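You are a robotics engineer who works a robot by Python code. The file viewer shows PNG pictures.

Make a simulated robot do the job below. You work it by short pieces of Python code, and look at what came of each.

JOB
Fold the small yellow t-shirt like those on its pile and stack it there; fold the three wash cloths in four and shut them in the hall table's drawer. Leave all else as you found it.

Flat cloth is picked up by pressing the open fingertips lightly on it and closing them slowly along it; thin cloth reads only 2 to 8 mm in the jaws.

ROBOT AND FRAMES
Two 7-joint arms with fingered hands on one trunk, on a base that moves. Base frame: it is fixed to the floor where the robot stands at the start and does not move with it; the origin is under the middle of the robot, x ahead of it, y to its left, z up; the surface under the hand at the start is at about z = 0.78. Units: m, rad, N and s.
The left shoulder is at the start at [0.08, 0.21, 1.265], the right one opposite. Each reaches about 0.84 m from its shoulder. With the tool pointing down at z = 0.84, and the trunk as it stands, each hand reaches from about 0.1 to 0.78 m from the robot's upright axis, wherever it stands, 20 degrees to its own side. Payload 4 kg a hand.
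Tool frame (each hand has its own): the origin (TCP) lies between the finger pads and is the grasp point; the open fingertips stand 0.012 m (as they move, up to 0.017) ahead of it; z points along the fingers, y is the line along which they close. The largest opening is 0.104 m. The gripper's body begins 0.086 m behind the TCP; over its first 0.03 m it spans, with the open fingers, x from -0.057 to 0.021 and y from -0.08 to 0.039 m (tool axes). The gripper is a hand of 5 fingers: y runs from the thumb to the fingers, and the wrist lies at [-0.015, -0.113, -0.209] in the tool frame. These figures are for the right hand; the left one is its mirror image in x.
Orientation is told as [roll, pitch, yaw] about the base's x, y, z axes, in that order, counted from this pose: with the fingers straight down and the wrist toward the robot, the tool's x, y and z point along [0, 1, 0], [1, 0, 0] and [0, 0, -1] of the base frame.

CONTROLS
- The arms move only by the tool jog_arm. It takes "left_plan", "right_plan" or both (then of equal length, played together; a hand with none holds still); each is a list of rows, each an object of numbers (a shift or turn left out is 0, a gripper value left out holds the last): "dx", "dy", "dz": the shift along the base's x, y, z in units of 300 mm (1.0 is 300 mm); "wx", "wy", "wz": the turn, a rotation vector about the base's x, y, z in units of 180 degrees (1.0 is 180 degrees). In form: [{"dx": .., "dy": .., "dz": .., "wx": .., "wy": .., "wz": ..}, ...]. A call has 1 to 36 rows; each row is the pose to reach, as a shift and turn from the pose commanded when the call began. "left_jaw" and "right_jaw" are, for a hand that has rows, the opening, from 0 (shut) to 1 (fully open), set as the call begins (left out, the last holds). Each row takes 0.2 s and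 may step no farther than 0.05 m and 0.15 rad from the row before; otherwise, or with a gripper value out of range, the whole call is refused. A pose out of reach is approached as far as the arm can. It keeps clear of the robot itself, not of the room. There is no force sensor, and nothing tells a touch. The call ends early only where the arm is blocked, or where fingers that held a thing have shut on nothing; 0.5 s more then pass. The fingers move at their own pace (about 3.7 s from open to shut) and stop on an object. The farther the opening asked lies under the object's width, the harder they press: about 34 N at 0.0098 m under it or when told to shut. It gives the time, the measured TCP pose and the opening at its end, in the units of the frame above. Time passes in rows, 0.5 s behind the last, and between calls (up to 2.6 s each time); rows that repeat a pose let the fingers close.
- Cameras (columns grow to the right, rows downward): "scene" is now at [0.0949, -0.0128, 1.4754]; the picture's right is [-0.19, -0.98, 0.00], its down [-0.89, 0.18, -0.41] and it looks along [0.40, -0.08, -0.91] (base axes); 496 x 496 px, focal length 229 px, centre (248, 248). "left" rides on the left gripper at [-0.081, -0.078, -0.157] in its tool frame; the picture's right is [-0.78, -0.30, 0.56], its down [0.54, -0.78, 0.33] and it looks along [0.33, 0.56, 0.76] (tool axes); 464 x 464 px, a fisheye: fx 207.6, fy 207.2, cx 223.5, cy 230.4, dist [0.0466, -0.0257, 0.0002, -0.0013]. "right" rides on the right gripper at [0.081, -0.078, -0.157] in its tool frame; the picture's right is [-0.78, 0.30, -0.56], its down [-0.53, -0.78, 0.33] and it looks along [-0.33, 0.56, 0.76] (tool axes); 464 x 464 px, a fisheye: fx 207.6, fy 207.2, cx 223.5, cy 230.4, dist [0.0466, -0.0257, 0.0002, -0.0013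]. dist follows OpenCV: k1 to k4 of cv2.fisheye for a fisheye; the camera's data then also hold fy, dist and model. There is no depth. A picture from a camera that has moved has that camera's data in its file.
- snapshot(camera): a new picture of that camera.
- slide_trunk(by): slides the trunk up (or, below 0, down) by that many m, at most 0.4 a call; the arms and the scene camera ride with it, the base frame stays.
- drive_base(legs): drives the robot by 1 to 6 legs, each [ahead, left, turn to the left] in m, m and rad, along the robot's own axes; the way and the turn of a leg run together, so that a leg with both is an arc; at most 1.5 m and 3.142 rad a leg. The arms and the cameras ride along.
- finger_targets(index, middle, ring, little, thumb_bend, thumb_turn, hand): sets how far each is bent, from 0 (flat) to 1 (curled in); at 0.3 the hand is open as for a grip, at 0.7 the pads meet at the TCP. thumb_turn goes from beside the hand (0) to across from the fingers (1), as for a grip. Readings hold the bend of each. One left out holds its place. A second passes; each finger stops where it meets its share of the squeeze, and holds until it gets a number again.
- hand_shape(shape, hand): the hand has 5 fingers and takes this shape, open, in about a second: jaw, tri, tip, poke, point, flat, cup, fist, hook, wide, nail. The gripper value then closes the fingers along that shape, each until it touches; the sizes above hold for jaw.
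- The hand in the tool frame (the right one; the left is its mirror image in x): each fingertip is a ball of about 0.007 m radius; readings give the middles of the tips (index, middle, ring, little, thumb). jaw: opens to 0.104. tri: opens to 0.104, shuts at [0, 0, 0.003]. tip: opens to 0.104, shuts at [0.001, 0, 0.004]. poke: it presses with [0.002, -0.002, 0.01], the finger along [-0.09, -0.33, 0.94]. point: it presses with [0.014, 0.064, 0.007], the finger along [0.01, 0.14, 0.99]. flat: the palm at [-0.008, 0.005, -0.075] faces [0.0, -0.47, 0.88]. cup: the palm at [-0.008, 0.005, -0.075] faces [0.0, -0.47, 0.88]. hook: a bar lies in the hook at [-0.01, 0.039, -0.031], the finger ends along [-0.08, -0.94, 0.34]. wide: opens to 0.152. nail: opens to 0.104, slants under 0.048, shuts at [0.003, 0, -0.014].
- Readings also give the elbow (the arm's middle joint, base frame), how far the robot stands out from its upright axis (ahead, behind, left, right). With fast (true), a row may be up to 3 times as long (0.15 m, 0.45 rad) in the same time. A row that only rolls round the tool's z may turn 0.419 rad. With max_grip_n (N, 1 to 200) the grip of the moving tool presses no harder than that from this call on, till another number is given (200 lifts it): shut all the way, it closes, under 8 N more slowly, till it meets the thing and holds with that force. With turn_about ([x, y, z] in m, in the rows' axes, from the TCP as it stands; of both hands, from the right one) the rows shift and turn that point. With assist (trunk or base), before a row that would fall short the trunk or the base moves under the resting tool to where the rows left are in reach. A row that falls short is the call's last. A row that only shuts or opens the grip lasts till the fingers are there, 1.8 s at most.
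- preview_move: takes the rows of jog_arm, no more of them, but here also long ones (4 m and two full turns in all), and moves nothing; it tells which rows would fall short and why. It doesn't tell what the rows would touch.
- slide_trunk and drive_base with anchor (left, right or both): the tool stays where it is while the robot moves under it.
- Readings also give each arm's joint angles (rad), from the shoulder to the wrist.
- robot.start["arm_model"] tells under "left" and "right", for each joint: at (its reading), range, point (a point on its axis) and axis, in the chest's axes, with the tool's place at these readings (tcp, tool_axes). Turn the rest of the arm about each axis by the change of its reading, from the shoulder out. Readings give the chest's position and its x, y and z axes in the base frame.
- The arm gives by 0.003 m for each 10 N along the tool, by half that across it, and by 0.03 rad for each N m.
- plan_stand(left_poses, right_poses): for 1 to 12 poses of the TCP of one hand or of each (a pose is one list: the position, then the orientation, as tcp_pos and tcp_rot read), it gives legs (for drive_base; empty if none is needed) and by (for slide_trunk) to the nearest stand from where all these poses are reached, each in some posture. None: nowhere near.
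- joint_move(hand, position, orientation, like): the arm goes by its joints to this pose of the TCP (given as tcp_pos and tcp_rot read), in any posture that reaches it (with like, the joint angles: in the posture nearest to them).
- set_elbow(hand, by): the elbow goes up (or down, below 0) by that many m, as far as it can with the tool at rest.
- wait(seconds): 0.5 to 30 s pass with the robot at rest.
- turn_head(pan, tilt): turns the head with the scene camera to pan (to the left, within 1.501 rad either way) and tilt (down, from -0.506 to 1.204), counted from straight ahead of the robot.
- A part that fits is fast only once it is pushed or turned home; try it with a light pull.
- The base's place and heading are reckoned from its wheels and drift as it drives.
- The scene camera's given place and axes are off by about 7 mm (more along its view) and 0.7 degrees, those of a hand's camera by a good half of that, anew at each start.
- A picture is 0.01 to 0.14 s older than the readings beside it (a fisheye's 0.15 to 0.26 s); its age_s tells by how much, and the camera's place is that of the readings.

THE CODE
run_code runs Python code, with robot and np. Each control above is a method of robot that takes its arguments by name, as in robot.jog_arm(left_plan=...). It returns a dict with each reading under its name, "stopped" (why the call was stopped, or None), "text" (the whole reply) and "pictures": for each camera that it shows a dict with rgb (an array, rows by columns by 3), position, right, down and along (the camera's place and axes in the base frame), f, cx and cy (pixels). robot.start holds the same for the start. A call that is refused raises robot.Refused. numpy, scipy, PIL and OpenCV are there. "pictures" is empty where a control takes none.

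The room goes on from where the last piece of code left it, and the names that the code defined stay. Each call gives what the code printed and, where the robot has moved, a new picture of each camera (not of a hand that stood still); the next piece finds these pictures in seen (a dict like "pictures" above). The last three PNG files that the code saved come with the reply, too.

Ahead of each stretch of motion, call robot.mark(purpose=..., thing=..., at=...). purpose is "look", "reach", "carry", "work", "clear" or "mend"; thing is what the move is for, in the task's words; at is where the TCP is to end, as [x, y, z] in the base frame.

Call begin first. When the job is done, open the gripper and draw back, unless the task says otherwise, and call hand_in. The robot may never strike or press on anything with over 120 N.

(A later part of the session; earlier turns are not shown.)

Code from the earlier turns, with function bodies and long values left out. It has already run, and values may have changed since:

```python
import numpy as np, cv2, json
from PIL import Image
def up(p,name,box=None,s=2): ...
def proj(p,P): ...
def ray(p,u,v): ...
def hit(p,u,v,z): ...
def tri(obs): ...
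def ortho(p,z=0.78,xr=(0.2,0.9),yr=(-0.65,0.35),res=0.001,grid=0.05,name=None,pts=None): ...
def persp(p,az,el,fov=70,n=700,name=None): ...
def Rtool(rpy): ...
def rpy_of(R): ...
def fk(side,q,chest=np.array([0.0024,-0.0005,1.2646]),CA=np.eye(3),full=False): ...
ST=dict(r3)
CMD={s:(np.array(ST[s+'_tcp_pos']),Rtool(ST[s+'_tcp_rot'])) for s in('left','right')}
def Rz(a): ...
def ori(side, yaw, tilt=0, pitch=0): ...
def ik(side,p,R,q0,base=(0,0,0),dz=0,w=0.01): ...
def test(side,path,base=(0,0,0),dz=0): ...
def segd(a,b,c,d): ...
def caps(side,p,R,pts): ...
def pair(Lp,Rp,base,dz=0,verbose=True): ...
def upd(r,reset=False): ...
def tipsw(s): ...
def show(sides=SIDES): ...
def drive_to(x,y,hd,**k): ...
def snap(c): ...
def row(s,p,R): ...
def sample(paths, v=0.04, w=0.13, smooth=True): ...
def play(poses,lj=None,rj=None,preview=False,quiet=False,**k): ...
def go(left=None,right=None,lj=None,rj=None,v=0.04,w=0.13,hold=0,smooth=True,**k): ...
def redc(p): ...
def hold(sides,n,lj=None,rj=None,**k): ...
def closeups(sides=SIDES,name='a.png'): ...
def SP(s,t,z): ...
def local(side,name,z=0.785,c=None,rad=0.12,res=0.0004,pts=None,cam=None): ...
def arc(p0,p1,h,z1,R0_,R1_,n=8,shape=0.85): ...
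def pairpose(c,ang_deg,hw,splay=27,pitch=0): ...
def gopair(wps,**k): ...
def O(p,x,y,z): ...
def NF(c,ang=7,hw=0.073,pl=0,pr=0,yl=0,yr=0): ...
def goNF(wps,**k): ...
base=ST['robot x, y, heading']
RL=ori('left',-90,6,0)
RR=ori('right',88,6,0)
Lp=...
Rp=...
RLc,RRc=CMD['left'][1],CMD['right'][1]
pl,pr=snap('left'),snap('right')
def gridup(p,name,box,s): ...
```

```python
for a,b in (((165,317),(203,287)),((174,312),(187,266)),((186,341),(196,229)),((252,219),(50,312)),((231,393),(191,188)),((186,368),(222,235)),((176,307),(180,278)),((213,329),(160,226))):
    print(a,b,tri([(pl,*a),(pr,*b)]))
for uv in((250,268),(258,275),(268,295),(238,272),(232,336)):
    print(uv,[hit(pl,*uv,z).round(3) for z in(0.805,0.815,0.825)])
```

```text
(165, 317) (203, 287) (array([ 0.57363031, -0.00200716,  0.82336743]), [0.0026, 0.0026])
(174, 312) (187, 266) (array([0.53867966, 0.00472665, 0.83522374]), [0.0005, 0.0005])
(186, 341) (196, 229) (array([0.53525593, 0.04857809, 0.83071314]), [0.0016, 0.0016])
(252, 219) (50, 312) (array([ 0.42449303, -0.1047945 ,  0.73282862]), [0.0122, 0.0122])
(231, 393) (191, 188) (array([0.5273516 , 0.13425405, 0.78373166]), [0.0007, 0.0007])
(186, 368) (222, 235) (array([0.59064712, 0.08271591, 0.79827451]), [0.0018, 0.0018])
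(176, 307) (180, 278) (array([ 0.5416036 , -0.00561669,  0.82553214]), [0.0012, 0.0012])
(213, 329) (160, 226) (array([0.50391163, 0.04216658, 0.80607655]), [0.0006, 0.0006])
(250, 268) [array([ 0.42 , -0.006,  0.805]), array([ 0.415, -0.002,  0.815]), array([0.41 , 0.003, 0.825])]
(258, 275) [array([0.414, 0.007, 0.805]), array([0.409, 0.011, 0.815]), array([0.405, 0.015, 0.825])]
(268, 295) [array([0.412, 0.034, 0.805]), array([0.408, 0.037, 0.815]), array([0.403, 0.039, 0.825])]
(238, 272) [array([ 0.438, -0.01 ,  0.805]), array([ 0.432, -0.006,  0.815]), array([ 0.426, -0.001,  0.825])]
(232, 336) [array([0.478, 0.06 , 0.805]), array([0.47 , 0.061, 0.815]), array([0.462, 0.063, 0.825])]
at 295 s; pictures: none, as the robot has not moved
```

```python
robot.mark(purpose='reach',thing='small yellow t-shirt',at=[0.418,0.003,0.82])
RL=ori('left',-90,6,-14); RR=ori('right',85,6,18)
Lp=[((0.418,-0.002,0.84),RL),((0.418,0.003,0.819),RL)]; Rp=[((0.555,-0.004,0.842),RR),((0.555,0.004,0.824),RR)]
pair(Lp,Rp,base)
go(left=Lp,right=Rp,lj=0.33,rj=0.36,v=0.02)
closeups(name='a.png')
pl,pr=snap('left'),snap('right')
gridup(pr,'b.png',(20,170,260,365),4)
```

```text
gap 0.049 | l e0.000 a0.00 ext0.34 q6 -1.45 elb[0.17 0.22 1.  ] | r e0.000 a0.00 ext0.51 q6 -0.87 elb[ 0.3  -0.36  1.02]
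  gap 0.047 | l e0.000 a0.00 ext0.35 q6 -1.39 elb[0.16 0.22 1.  ] | r e0.000 a0.00 ext0.52 q6 -0.83 elb[ 0.3  -0.36  1.02]
t 296.3 stopped None base [0.0534, -0.1238, 0.382] chest z 1.2647
  left [0.4185 0.0016 0.8185] dev mm [ 0.5 -1.4 -0.5] rot dev [-0.002 -0.    -0.   ] open 0.0334 tip bottom z [0.801  0.8035 0.8084 0.8208 0.815 ] elb [0.16 0.23 1.01]
  right [0.5551 0.002  0.8238] dev mm [ 0.1 -2.  -0.2] rot dev [-0.003  0.     0.001] open 0.0386 tip bottom z [0.8207 0.822  0.8275 0.8418 0.8062] elb [ 0.29 -0.34  0.98]
at 296 s; pictures: scene, right, left, a.png, b.png
```

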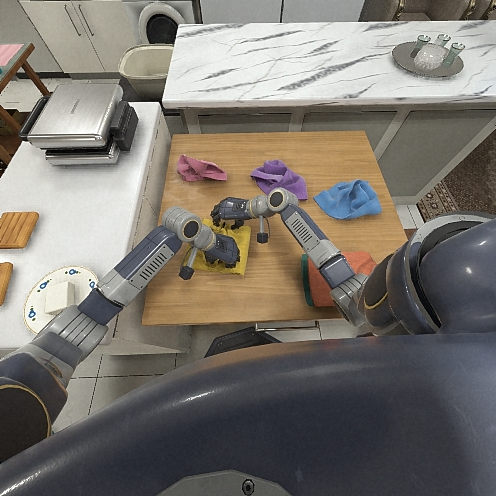

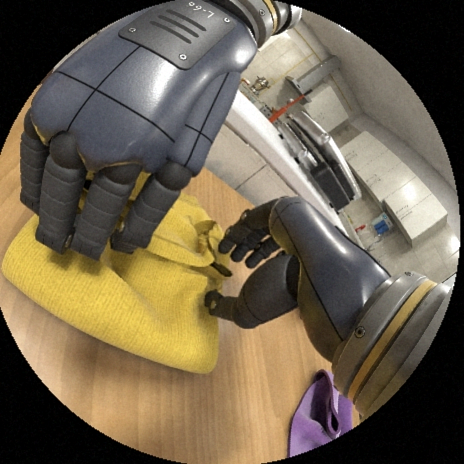

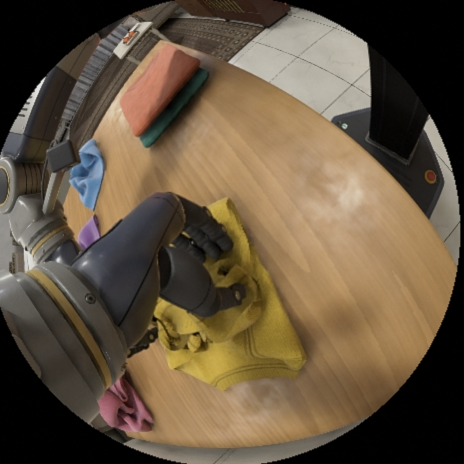

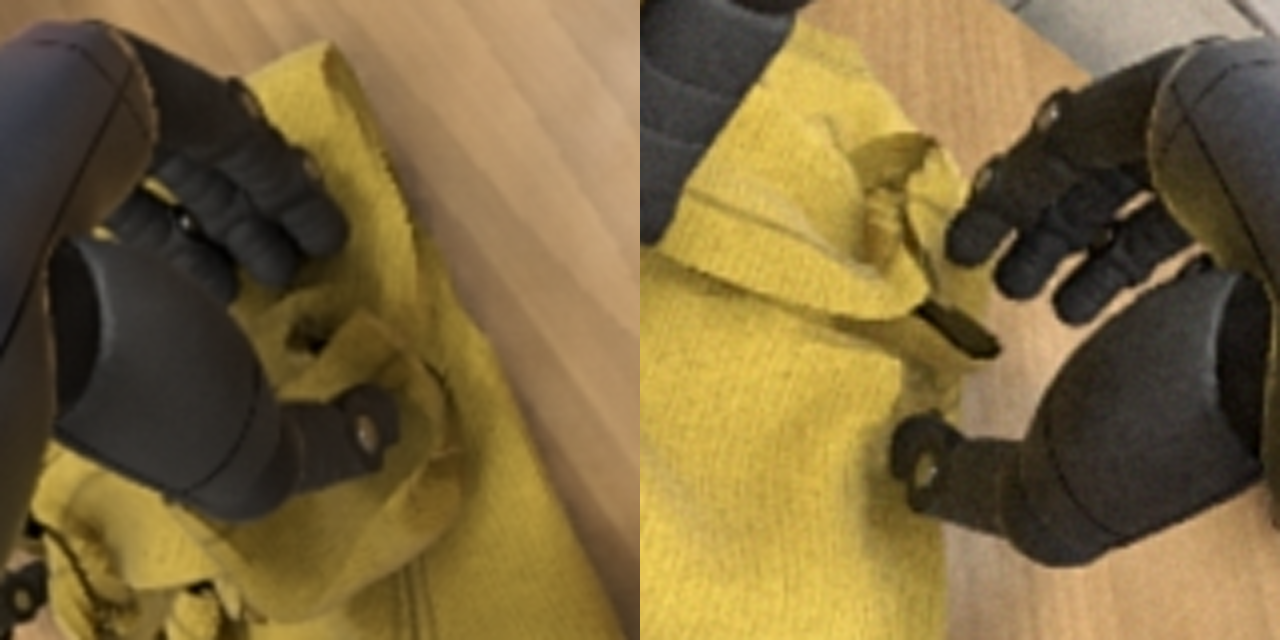

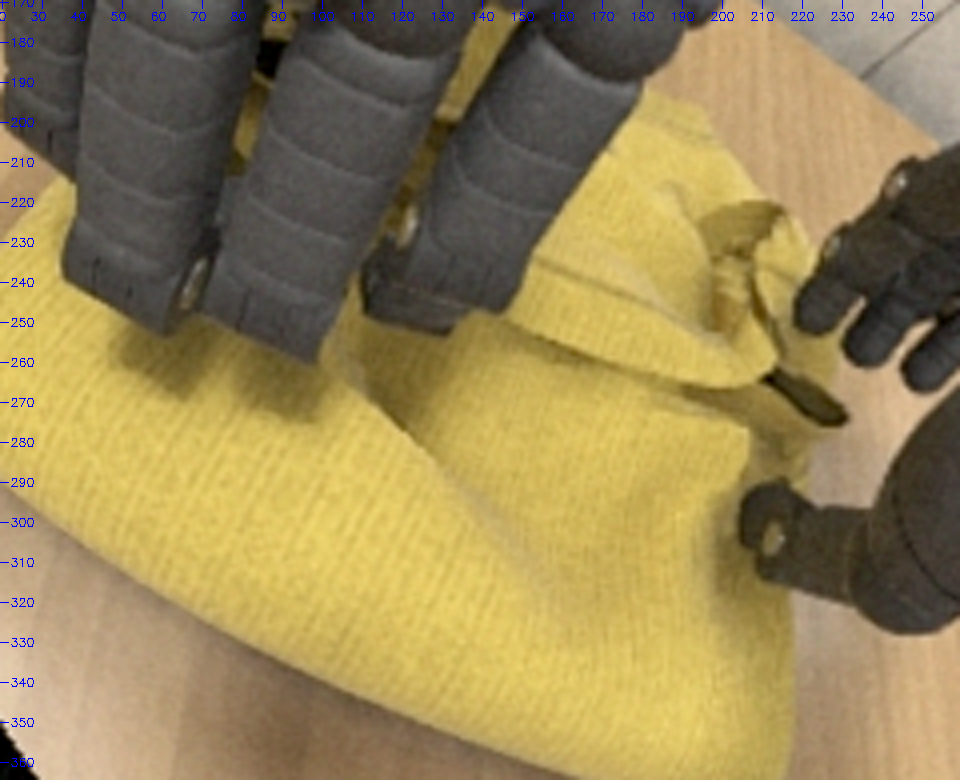

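```python
robot.mark(purpose='work',thing='small yellow t-shirt',at=[0.415,0.1,0.82])
go(left=[((0.418,0.004,0.8225),RL)],right=[((0.555,0.005,0.8265),RR)],lj=0,rj=0,v=0.002,hold=2,quiet=True)
print(ST['left_fingertips'],ST['right_fingertips'])
go(left=[((0.416,0.02,0.85),RL)],right=[((0.556,0.02,0.853),RR)],v=0.015)
closeups(name='a.png')
pl,pr=snap('left'),snap('right')
gridup(pr,'b.png',(20,170,260,365),4)
```

```text
[[-0.0085, 0.0034, 0.0035], [0.0107, -0.001, 0.0032], [0.0279, 0.0004, 0.0], [0.042, 0.0023, -0.0122], [0.0005, -0.0044, 0.0033]] [[0.0057, 0.0023, 0.0039], [-0.0107, -0.0004, 0.0043], [-0.0286, -0.0008, -0.0003], [-0.0428, 0.0027, -0.0128], [0.0002, -0.0086, 0.0023]]
t 299.7 stopped None base [0.0534, -0.1238, 0.382] chest z 1.2656
  left [0.4162 0.0195 0.8497] dev mm [ 0.2 -0.5 -0.3] rot dev [-0.004 -0.002 -0.002] open 0.0 tip bottom z [0.8395 0.8408 0.8456 0.8583 0.8423] elb [0.16 0.24 1.02]
  right [0.5557 0.018  0.8525] dev mm [-0.3 -2.  -0.5] rot dev [-0.003  0.     0.001] open 0.0 tip bottom z [0.841  0.8431 0.8482 0.8629 0.8442] elb [ 0.31 -0.34  0.99]
at 300 s; pictures: scene, right, left, a.png, b.png
```

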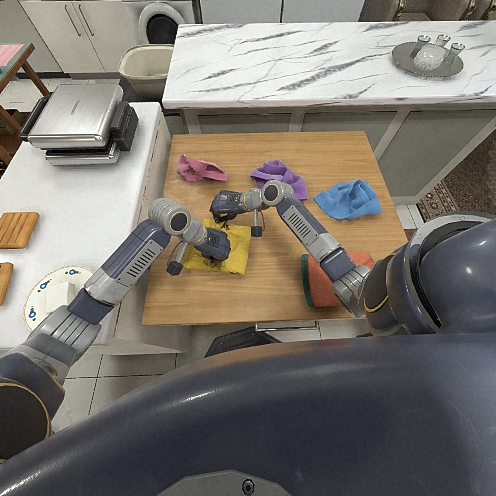

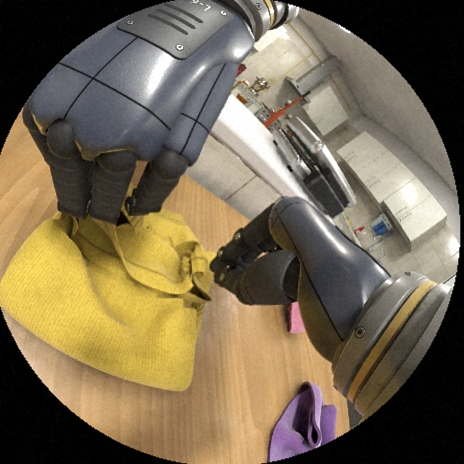

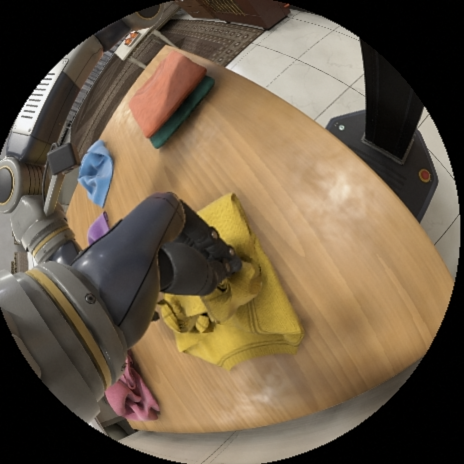

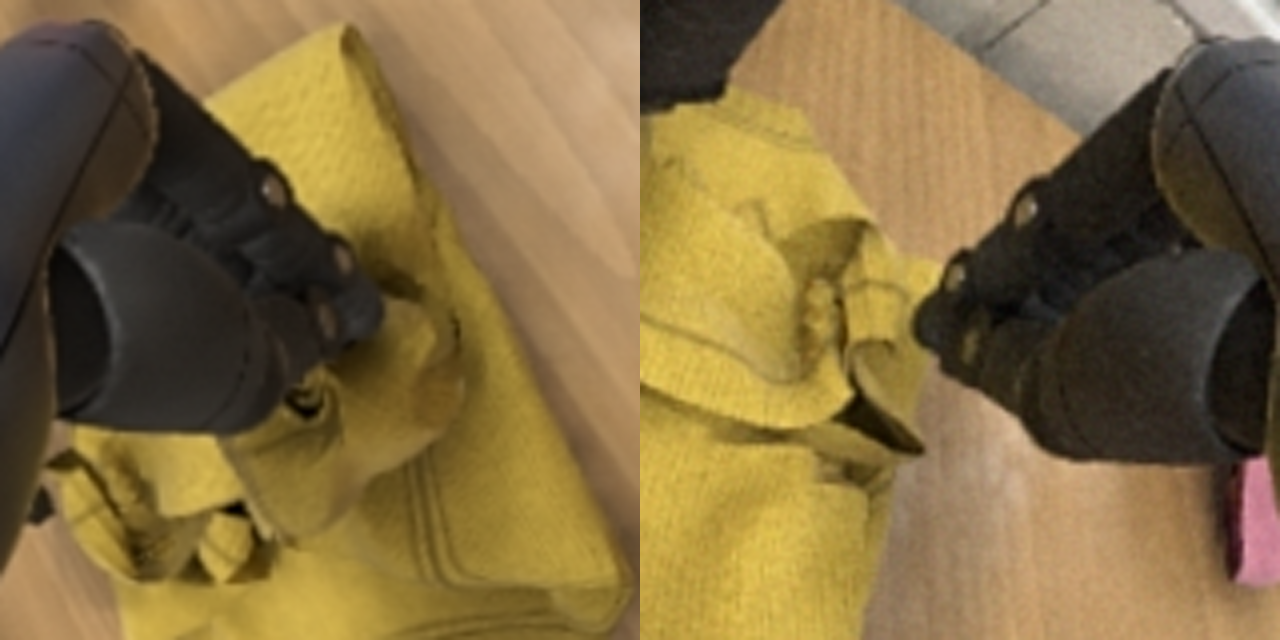

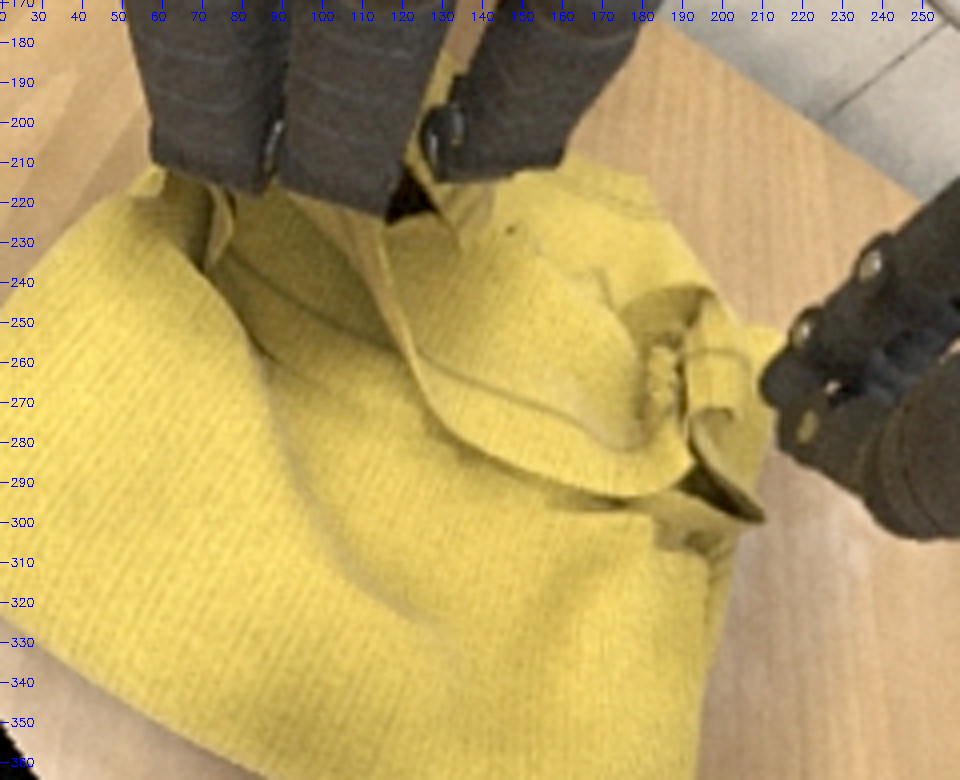

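```python
gridup(pl,'a.png',(145,270,255,370),8)
gridup(pr,'b.png',(130,220,240,320),8)
```

```text
at 300 s; pictures: a.png, b.png
```

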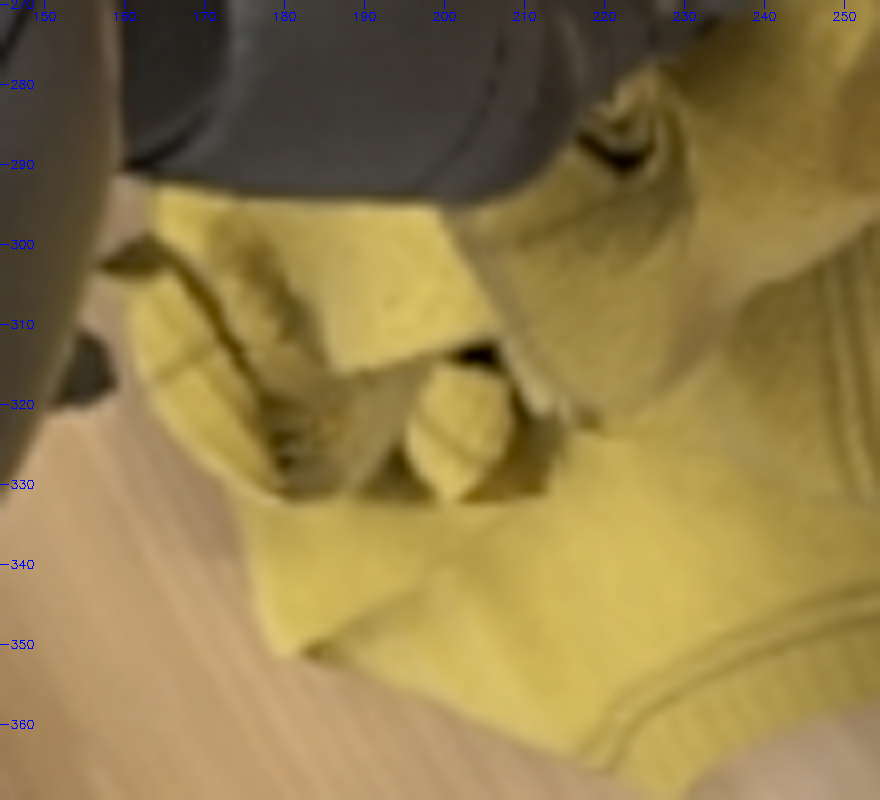

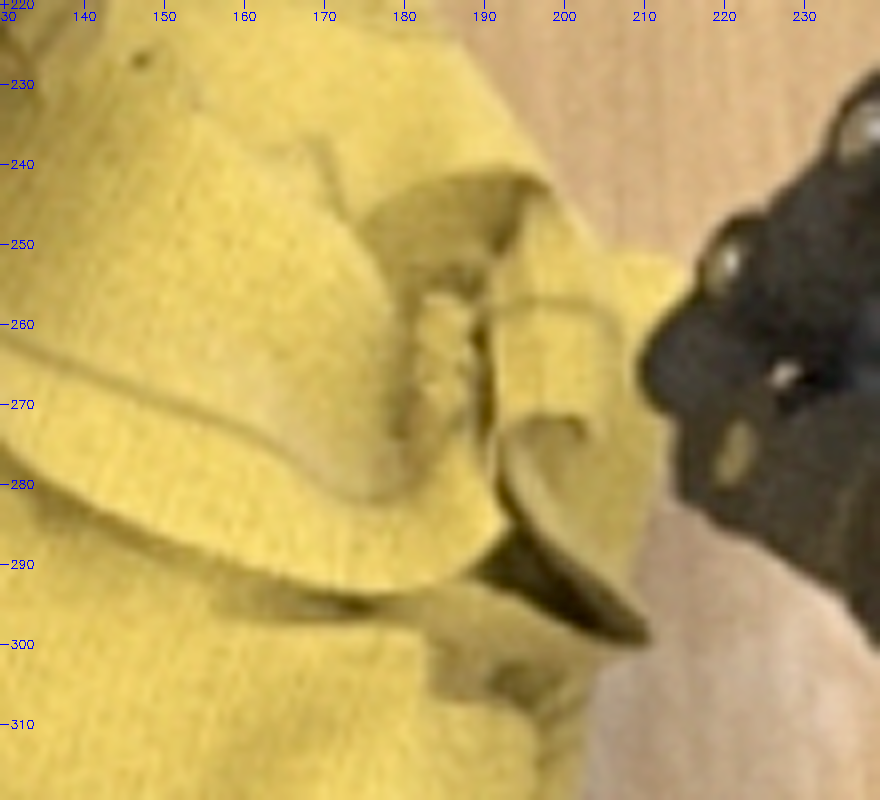

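```python
for a,b in (((157,303),(210,299)),((163,299),(194,285)),((165,303),(193,272)),((171,313),(191,258)),((163,318),(206,260)),((181,331),(196,243)),((181,351),(218,253)),((164,293),(178,293))):
    X,e=tri([(pl,*a),(pr,*b)]); print(a,b,X.round(3),e)
print(tipsw('right').round(3))
```

```text
(157, 303) (210, 299) [0.572 0.003 0.818] [0.0006, 0.0006]
(163, 299) (194, 285) [0.546 0.005 0.825] [0.0002, 0.0002]
(165, 303) (193, 272) [0.538 0.013 0.832] [0.0005, 0.0005]
(171, 313) (191, 258) [0.535 0.028 0.83 ] [0.0002, 0.0002]
(163, 318) (206, 260) [0.548 0.03  0.836] [0.0004, 0.0004]
(181, 331) (196, 243) [0.54  0.056 0.824] [0.0012, 0.0012]
(181, 351) (218, 253) [0.589 0.085 0.801] [0.0031, 0.0031]
(164, 293) (178, 293) [ 0.538 -0.004  0.821] [0.0046, 0.0046]
[[0.55  0.021 0.848]
 [0.567 0.019 0.85 ]
 [0.583 0.016 0.855]
 [0.597 0.013 0.87 ]
 [0.558 0.02  0.851]]
at 300 s; pictures: none, as the robot has not moved
```

```python
robot.mark(purpose='mend',thing='small yellow t-shirt',at=[0.549,0.022,0.825])
go(right=[((0.551,0.012,0.848),RR)],rj=0.45,v=0.002,hold=2,quiet=True)
go(right=[((0.549,0.014,0.832),RR),((0.549,0.022,0.8245),RR)],v=0.012,quiet=True)
closeups(sides=('right',),name='c.png')
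hold(['right'],2,rj=0)
print(ST['right_fingertips'])
go(right=[((0.551,0.04,0.85),RR)],left=[((0.416,0.035,0.855),RL)],v=0.015)
closeups(name='a.png')
pl,pr=snap('left'),snap('right')
gridup(pr,'b.png',(20,170,260,365),4)
```

```text
t 306.0 stopped None base [0.0534, -0.1239, 0.382] chest z 1.2656
  right [0.5491 0.0201 0.8242] dev mm [ 0.1 -1.9 -0.3] rot dev [-0.003  0.     0.001] open 0.0 tip bottom z [0.8123 0.8141 0.8189 0.833  0.8168] elb [ 0.3  -0.34  0.98]
[[0.0068, 0.0001, 0.0045], [-0.0101, 0.0017, 0.0049], [-0.0271, -0.0004, 0.0011], [-0.0428, 0.0011, -0.0116], [-0.0003, 0.0014, 0.0009]]
t 307.2 stopped None base [0.0534, -0.1238, 0.382] chest z 1.2656
  left [0.4158 0.0349 0.8546] dev mm [-0.2 -0.1 -0.4] rot dev [-0.004 -0.002 -0.001] open 0.0 tip bottom z [0.8444 0.8457 0.8505 0.8632 0.8472] elb [0.15 0.24 1.02]
  right [0.5516 0.0386 0.8501] dev mm [ 0.6 -1.4  0.1] rot dev [-0.005  0.     0.001] open 0.0 tip bottom z [0.8382 0.84   0.8448 0.8589 0.8427] elb [ 0.31 -0.34  0.99]
at 308 s; pictures: scene, right, left, c.png, a.png, b.png
```

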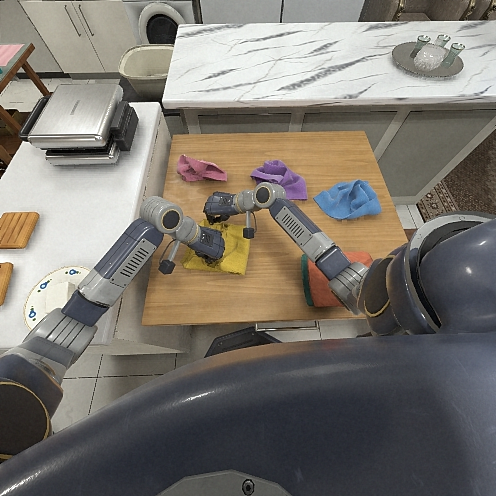

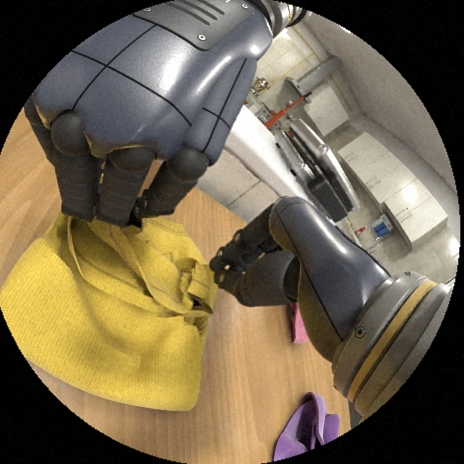

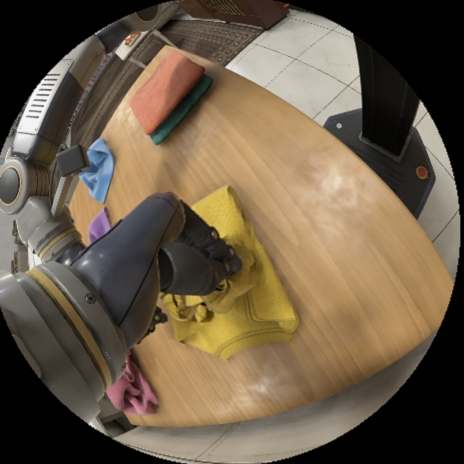

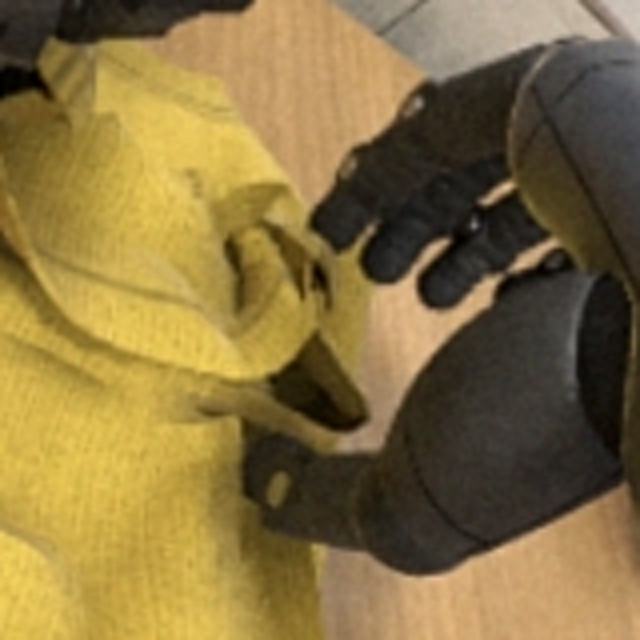

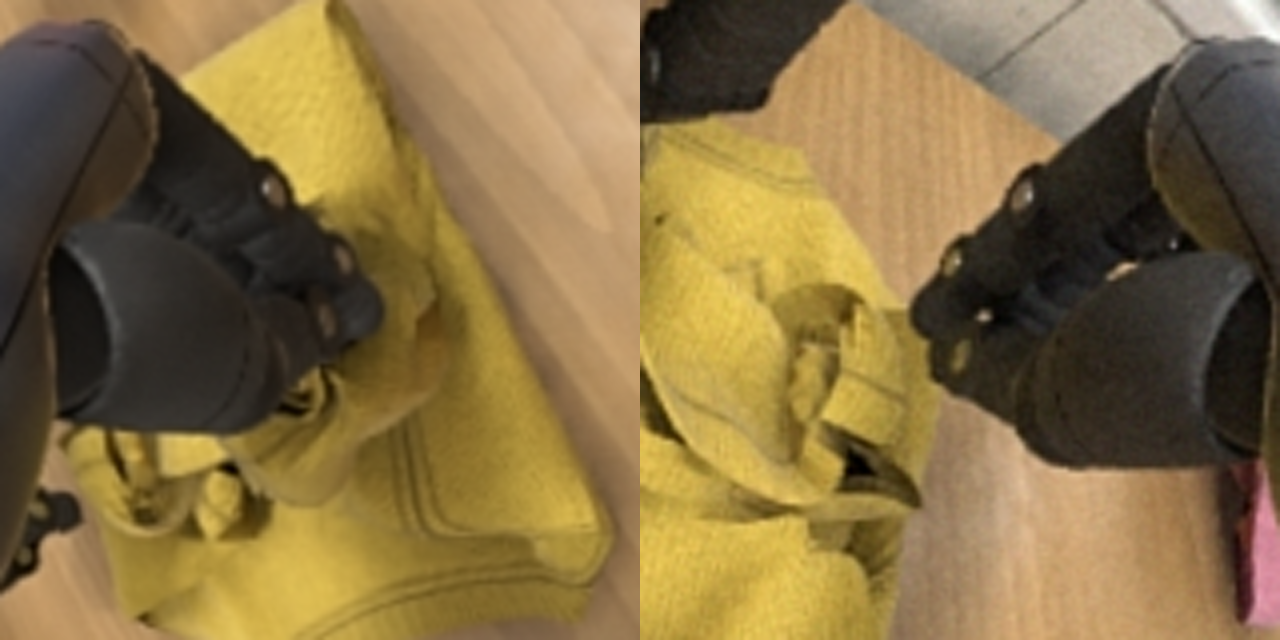

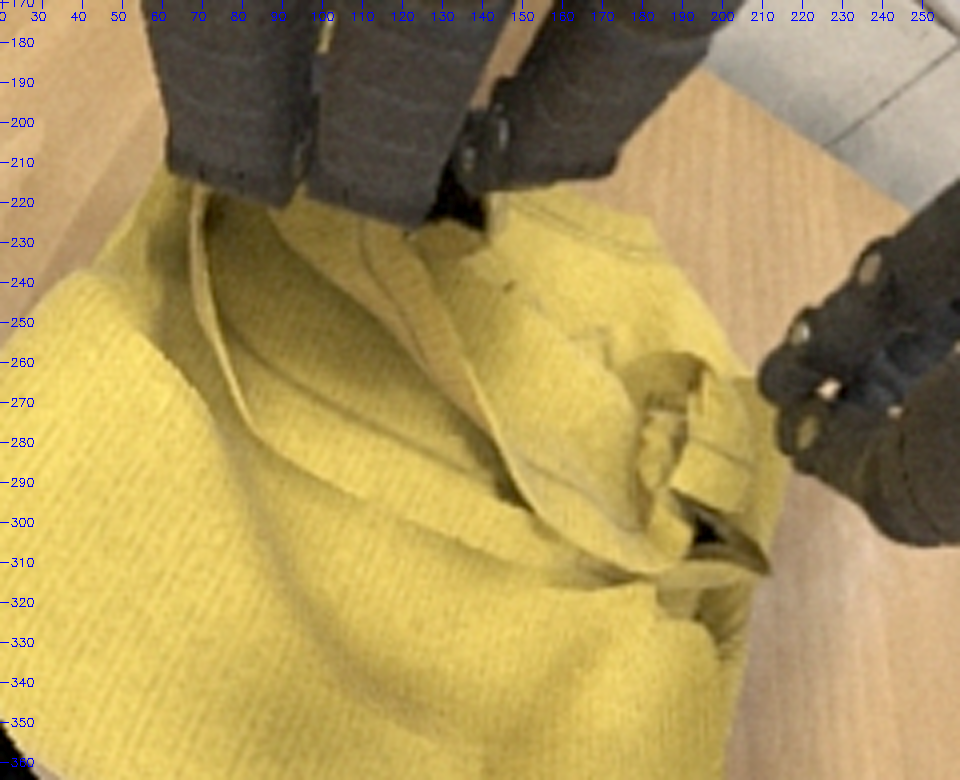

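```python
robot.mark(purpose='mend',thing='small yellow t-shirt',at=[0.549,0.036,0.83])
RR=ori('right',88,4,40)
Rp=[((0.55,-0.002,0.852),RR),((0.55,-0.003,0.830),RR),((0.549,0.034,0.8295),RR)]
pair([CMD['left']]*3,Rp,base)
go(right=Rp,rj=0.42,v=[0.02,0.012,0.012])
print(tipsw('right').round(3))
closeups(name='a.png')
```

```text
gap 0.055 | l e0.000 a0.00 ext0.33 q6 -1.48 elb[0.16 0.25 1.01] | r e0.000 a0.00 ext0.54 q6 -1.05 elb[ 0.29 -0.35  1.01]
  gap 0.056 | l e0.000 a0.00 ext0.33 q6 -1.48 elb[0.16 0.25 1.01] | r e0.000 a0.00 ext0.55 q6 -1.06 elb[ 0.29 -0.35  1.01]
  gap 0.051 | l e0.000 a0.00 ext0.33 q6 -1.48 elb[0.16 0.25 1.01] | r e0.000 a0.00 ext0.56 q6 -1.00 elb[ 0.3  -0.33  1.02]
t 309.7 stopped None base [0.0534, -0.1238, 0.382] chest z 1.2653
  right [0.5491 0.0323 0.8288] dev mm [ 0.1 -1.7 -0.7] rot dev [-0.001 -0.002 -0.002] open 0.0439 tip bottom z [0.8366 0.8386 0.8413 0.8547 0.8009] elb [ 0.29 -0.33  0.98]
[[0.543 0.057 0.844]
 [0.56  0.056 0.846]
 [0.576 0.054 0.848]
 [0.591 0.046 0.862]
 [0.55  0.011 0.808]]
at 310 s; pictures: scene, right, a.png
```

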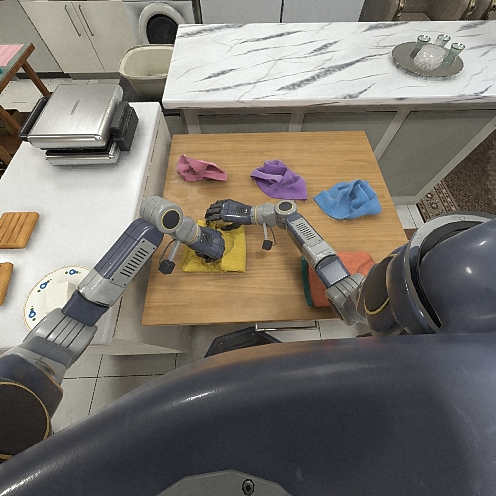

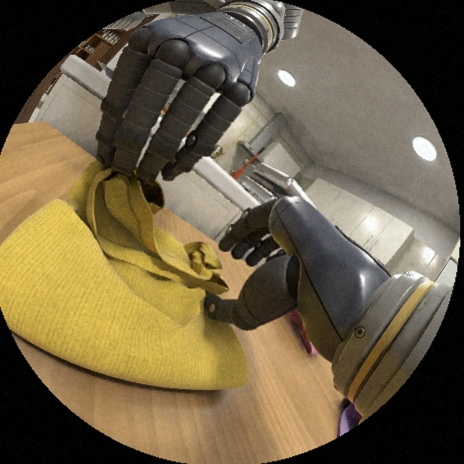

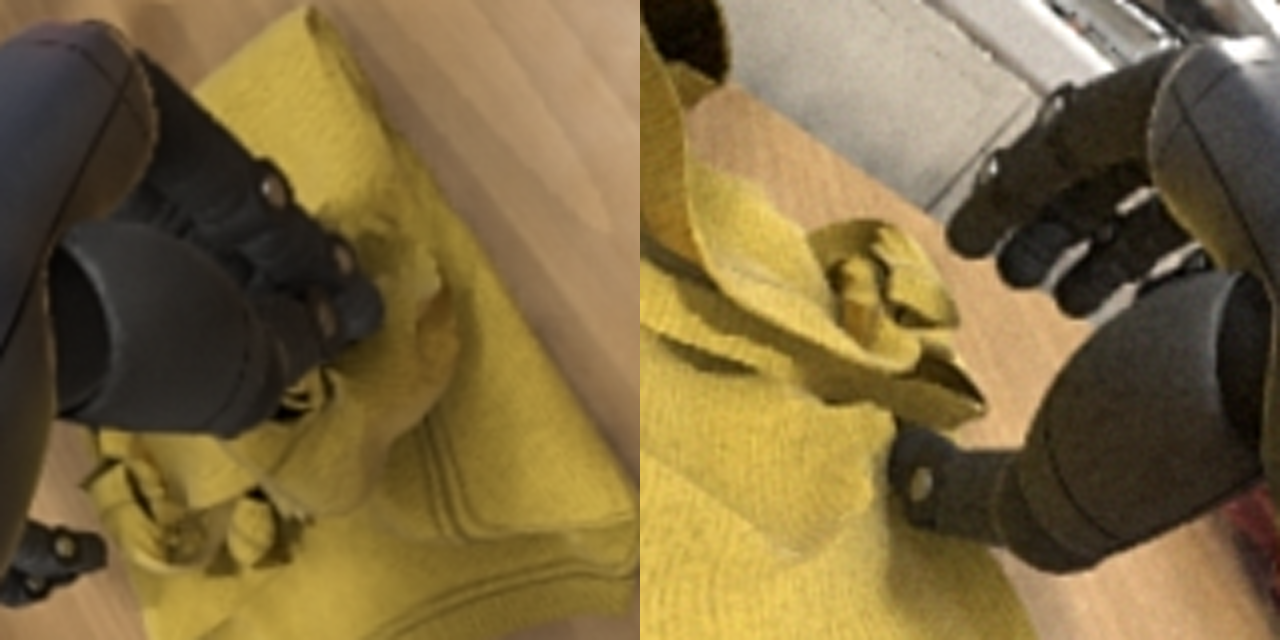

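```python
p0=CMD['right'][0]
rows=[(p0+(np.array([0.549,0.029,0.8165])-p0)*min(1,(i+1)/7),RR) for i in range(10)]
play({'right':rows},rj=0,quiet=True)
print(ST['right_fingertips'],ST['right_opening'])
closeups(sides=('right',),name='c.png')
go(right=[((0.551,0.042,0.845),ori('right',86,4,25))],v=0.015)
closeups(name='a.png')
pl,pr=snap('left'),snap('right')
gridup(pr,'b.png',(20,170,260,400),4)
```

```text
[[0.0055, 0.004, 0.0037], [-0.0119, -0.0005, 0.0041], [-0.0286, 0.0005, -0.0006], [-0.0435, 0.002, -0.0125], [-0.0014, -0.0084, 0.0038]] 0.0
t 313.5 stopped None base [0.0534, -0.1238, 0.382] chest z 1.2653
  right [0.5512 0.0406 0.845 ] dev mm [ 0.2 -1.4  0. ] rot dev [ 0.001 -0.002 -0.002] open 0.0 tip bottom z [0.8349 0.8352 0.8408 0.8533 0.8403] elb [ 0.31 -0.34  0.99]
at 314 s; pictures: scene, right, c.png, a.png, b.png
```

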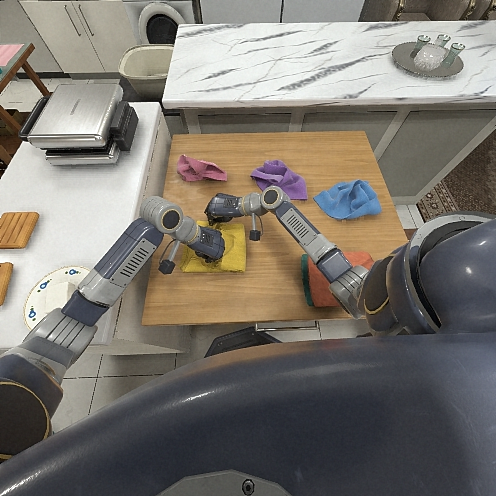

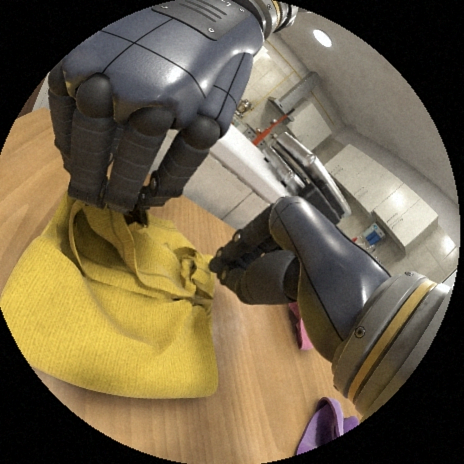

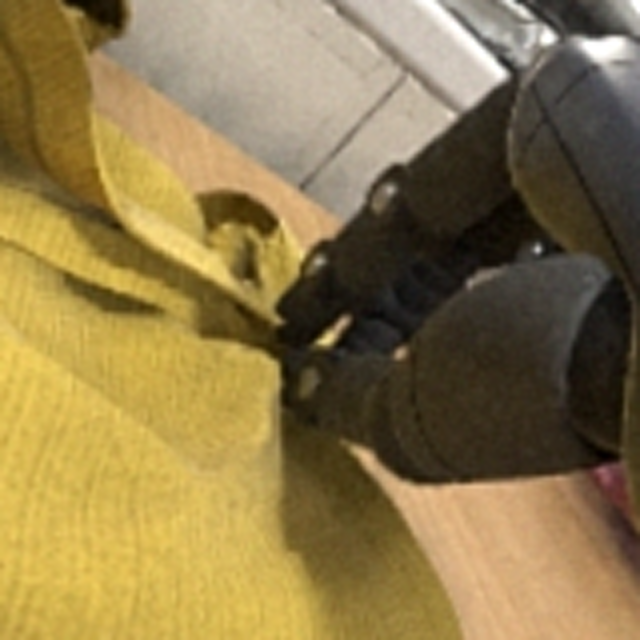

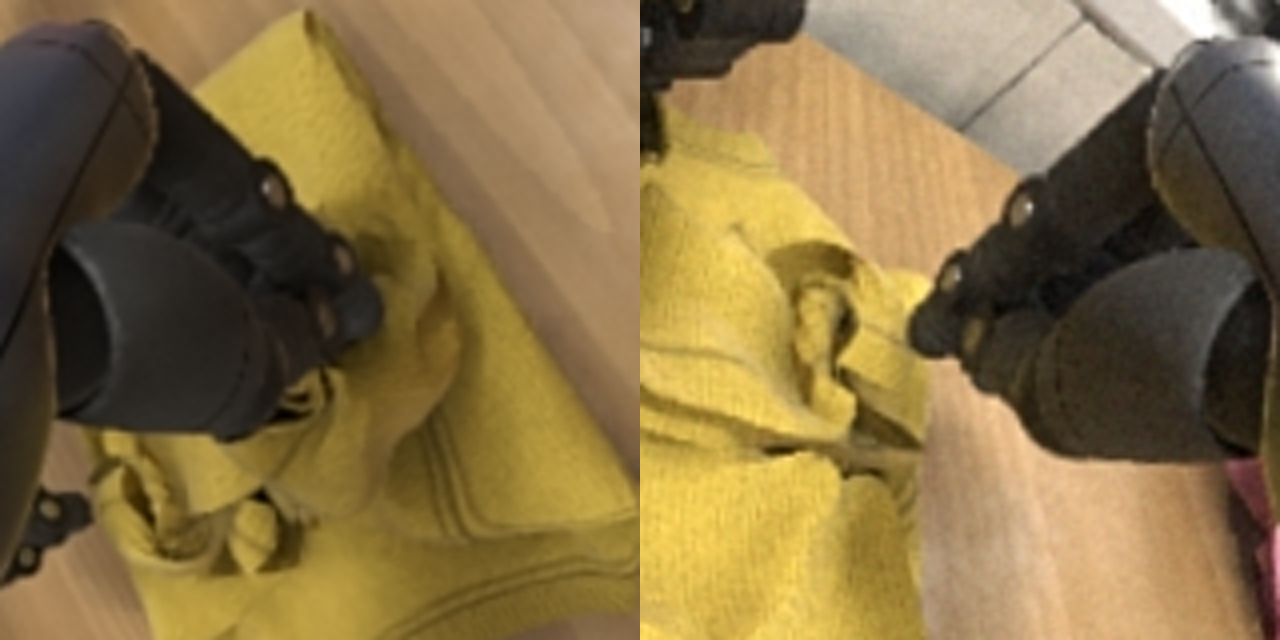

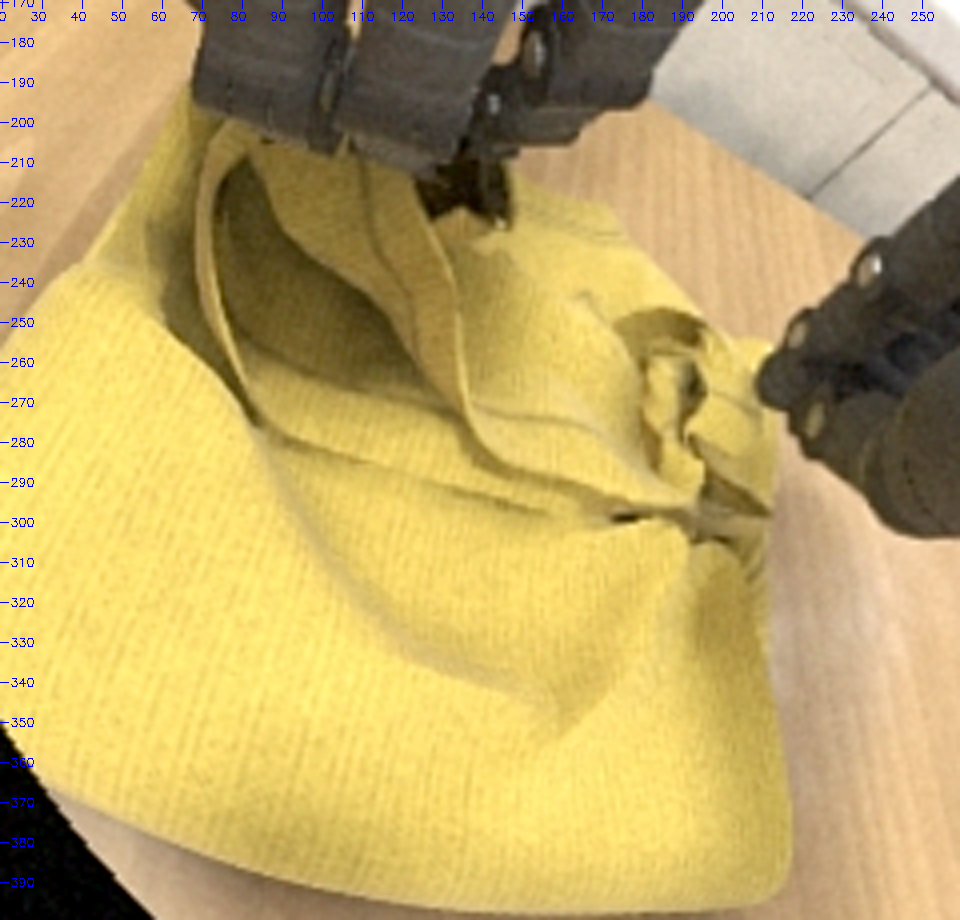

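```python
robot.mark(purpose='work',thing='small yellow t-shirt',at=[0.41,0.105,0.83])
RR=ori('right',85,4,20)
go(left=[((0.413,0.07,0.858),ori('left',-90,6,-4)),((0.409,0.103,0.835),ori('left',-90,6,8))],right=[((0.553,0.015,0.85),RR),((0.55,0.0,0.842),RR)],v=0.015)
pl,pr=snap('left'),snap('right')
gridup(pr,'b.png',(20,130,260,370),4)
a=ortho(pl,z=0.805,xr=(0.33,0.63),yr=(-0.2,0.2),res=0.0005,name='a.png',grid=0.02); b=ortho(pr,z=0.805,xr=(0.33,0.63),yr=(-0.2,0.2),res=0.0005,name='c.png',grid=0.02)
```

```text
t 315.8 stopped None base [0.0534, -0.1238, 0.382] chest z 1.2651
  left [0.4088 0.1033 0.8349] dev mm [-0.2  0.3 -0.1] rot dev [-0.002 -0.     0.001] open 0.0 tip bottom z [0.8248 0.826  0.8309 0.8438 0.828 ] elb [0.1  0.25 1.01]
  right [ 0.5504 -0.0016  0.8419] dev mm [ 0.4 -1.6 -0.1] rot dev [-0.001  0.004 -0.001] open 0.0 tip bottom z [0.8309 0.833  0.8384 0.8511 0.8358] elb [ 0.29 -0.35  0.98]
at 316 s; pictures: scene, right, left, b.png, a.png, c.png
```

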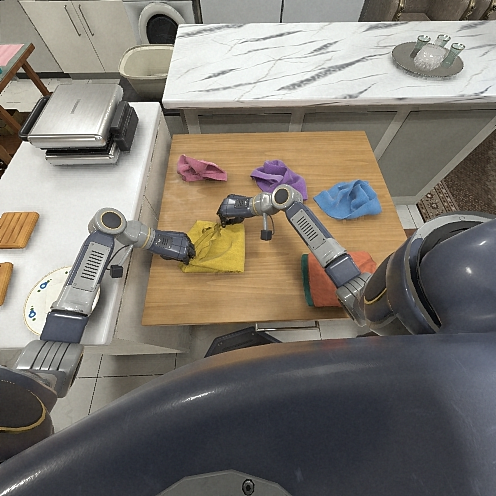

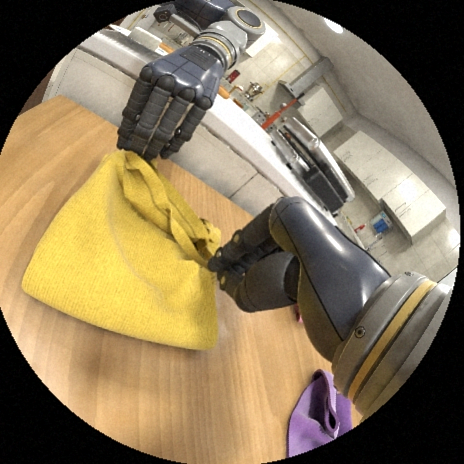

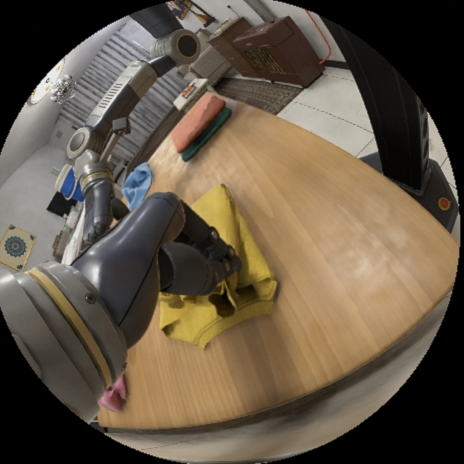

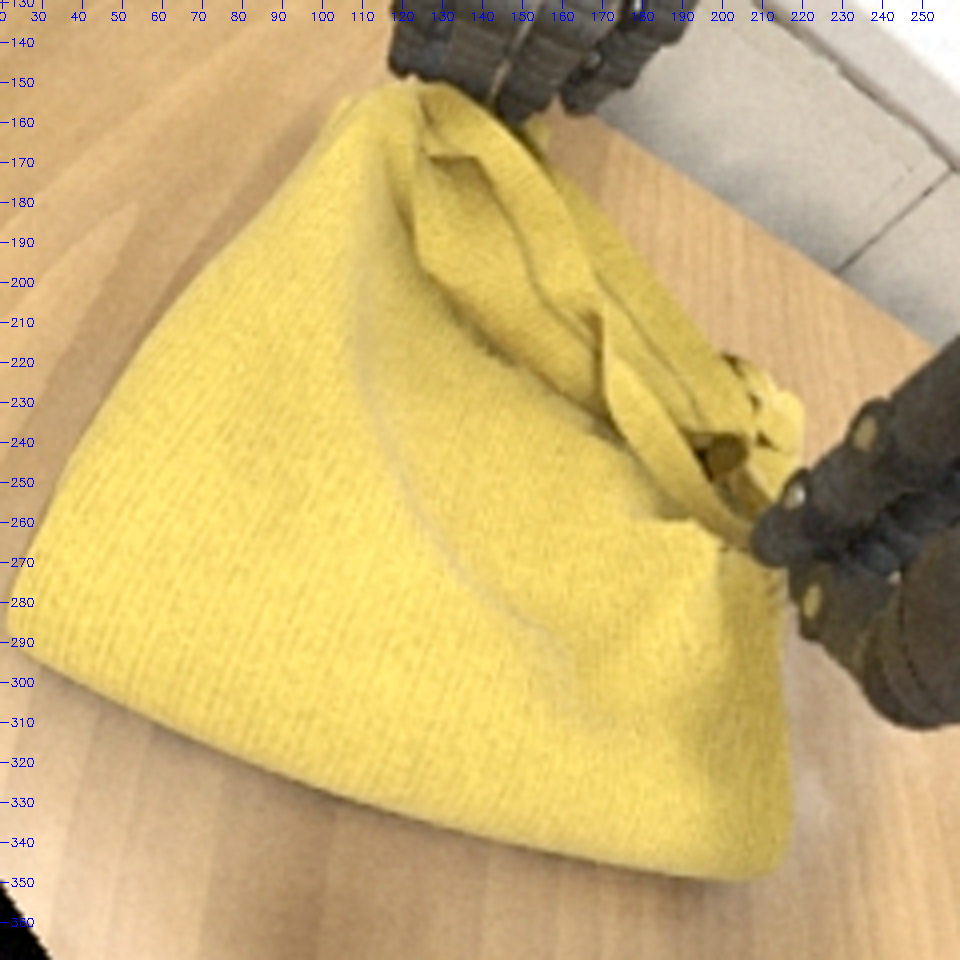

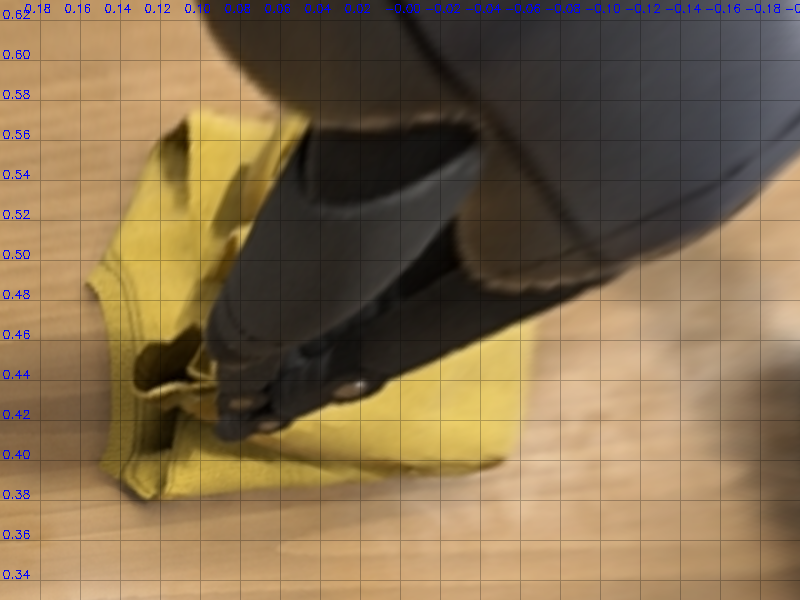

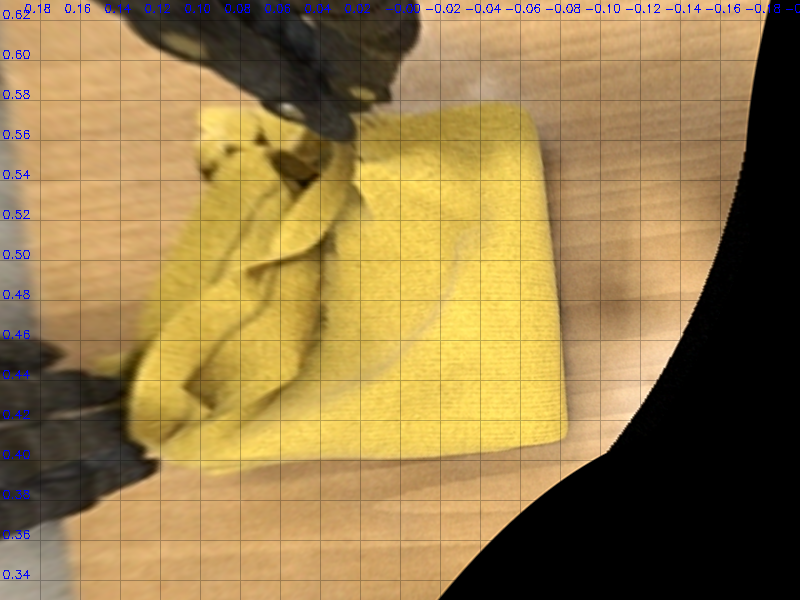

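```python
robot.mark(purpose='mend',thing='small yellow t-shirt',at=[0.549,0.04,0.811])
RR=ori('right',84,5,3)
go(right=[((0.549,0.03,0.858),ori('right',84,5,8)),((0.548,0.041,0.845),RR),((0.548,0.041,0.811),RR)],rj=0.26,v=[0.012,0.012,0.012])
closeups(sides=('right',),name='c.png')
hold(['right'],2,rj=0)
print(ST['right_fingertips'],ST['right_opening'])
go(right=[((0.55,0.052,0.84),RR)],v=0.012)
closeups(name='a.png')
pl,pr=snap('left'),snap('right')
gridup(pr,'b.png',(20,130,260,370),4)
```

```text
t 318.3 stopped None base [0.0534, -0.1238, 0.382] chest z 1.2647
  right [0.5481 0.039  0.811 ] dev mm [ 0.1 -2.   0. ] rot dev [-0.     0.     0.002] open 0.0252 tip bottom z [0.8009 0.8027 0.8076 0.8202 0.8001] elb [ 0.36 -0.33  1.01]
t 320.3 stopped None base [0.0534, -0.1238, 0.382] chest z 1.2648
  right [0.5479 0.0391 0.8113] dev mm [-0.1 -1.9  0.3] rot dev [-0.     0.001  0.   ] open 0.0 tip bottom z [0.7979 0.8011 0.8059 0.82   0.7995] elb [ 0.36 -0.33  1.01]
[[0.0065, 0.007, 0.0062], [-0.0076, 0.0046, 0.0041], [-0.0279, -0.0001, 0.0008], [-0.0427, 0.0012, -0.012], [0.0017, -0.0051, 0.0044]] 0.0
t 321.5 stopped None base [0.0534, -0.1239, 0.382] chest z 1.2647
  right [0.55   0.0499 0.8403] dev mm [ 0.  -2.1  0.3] rot dev [0.    0.002 0.002] open 0.0 tip bottom z [0.8277 0.8306 0.8349 0.8489 0.8306] elb [ 0.37 -0.33  1.02]
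at 322 s; pictures: scene, right, c.png, a.png, b.png
```

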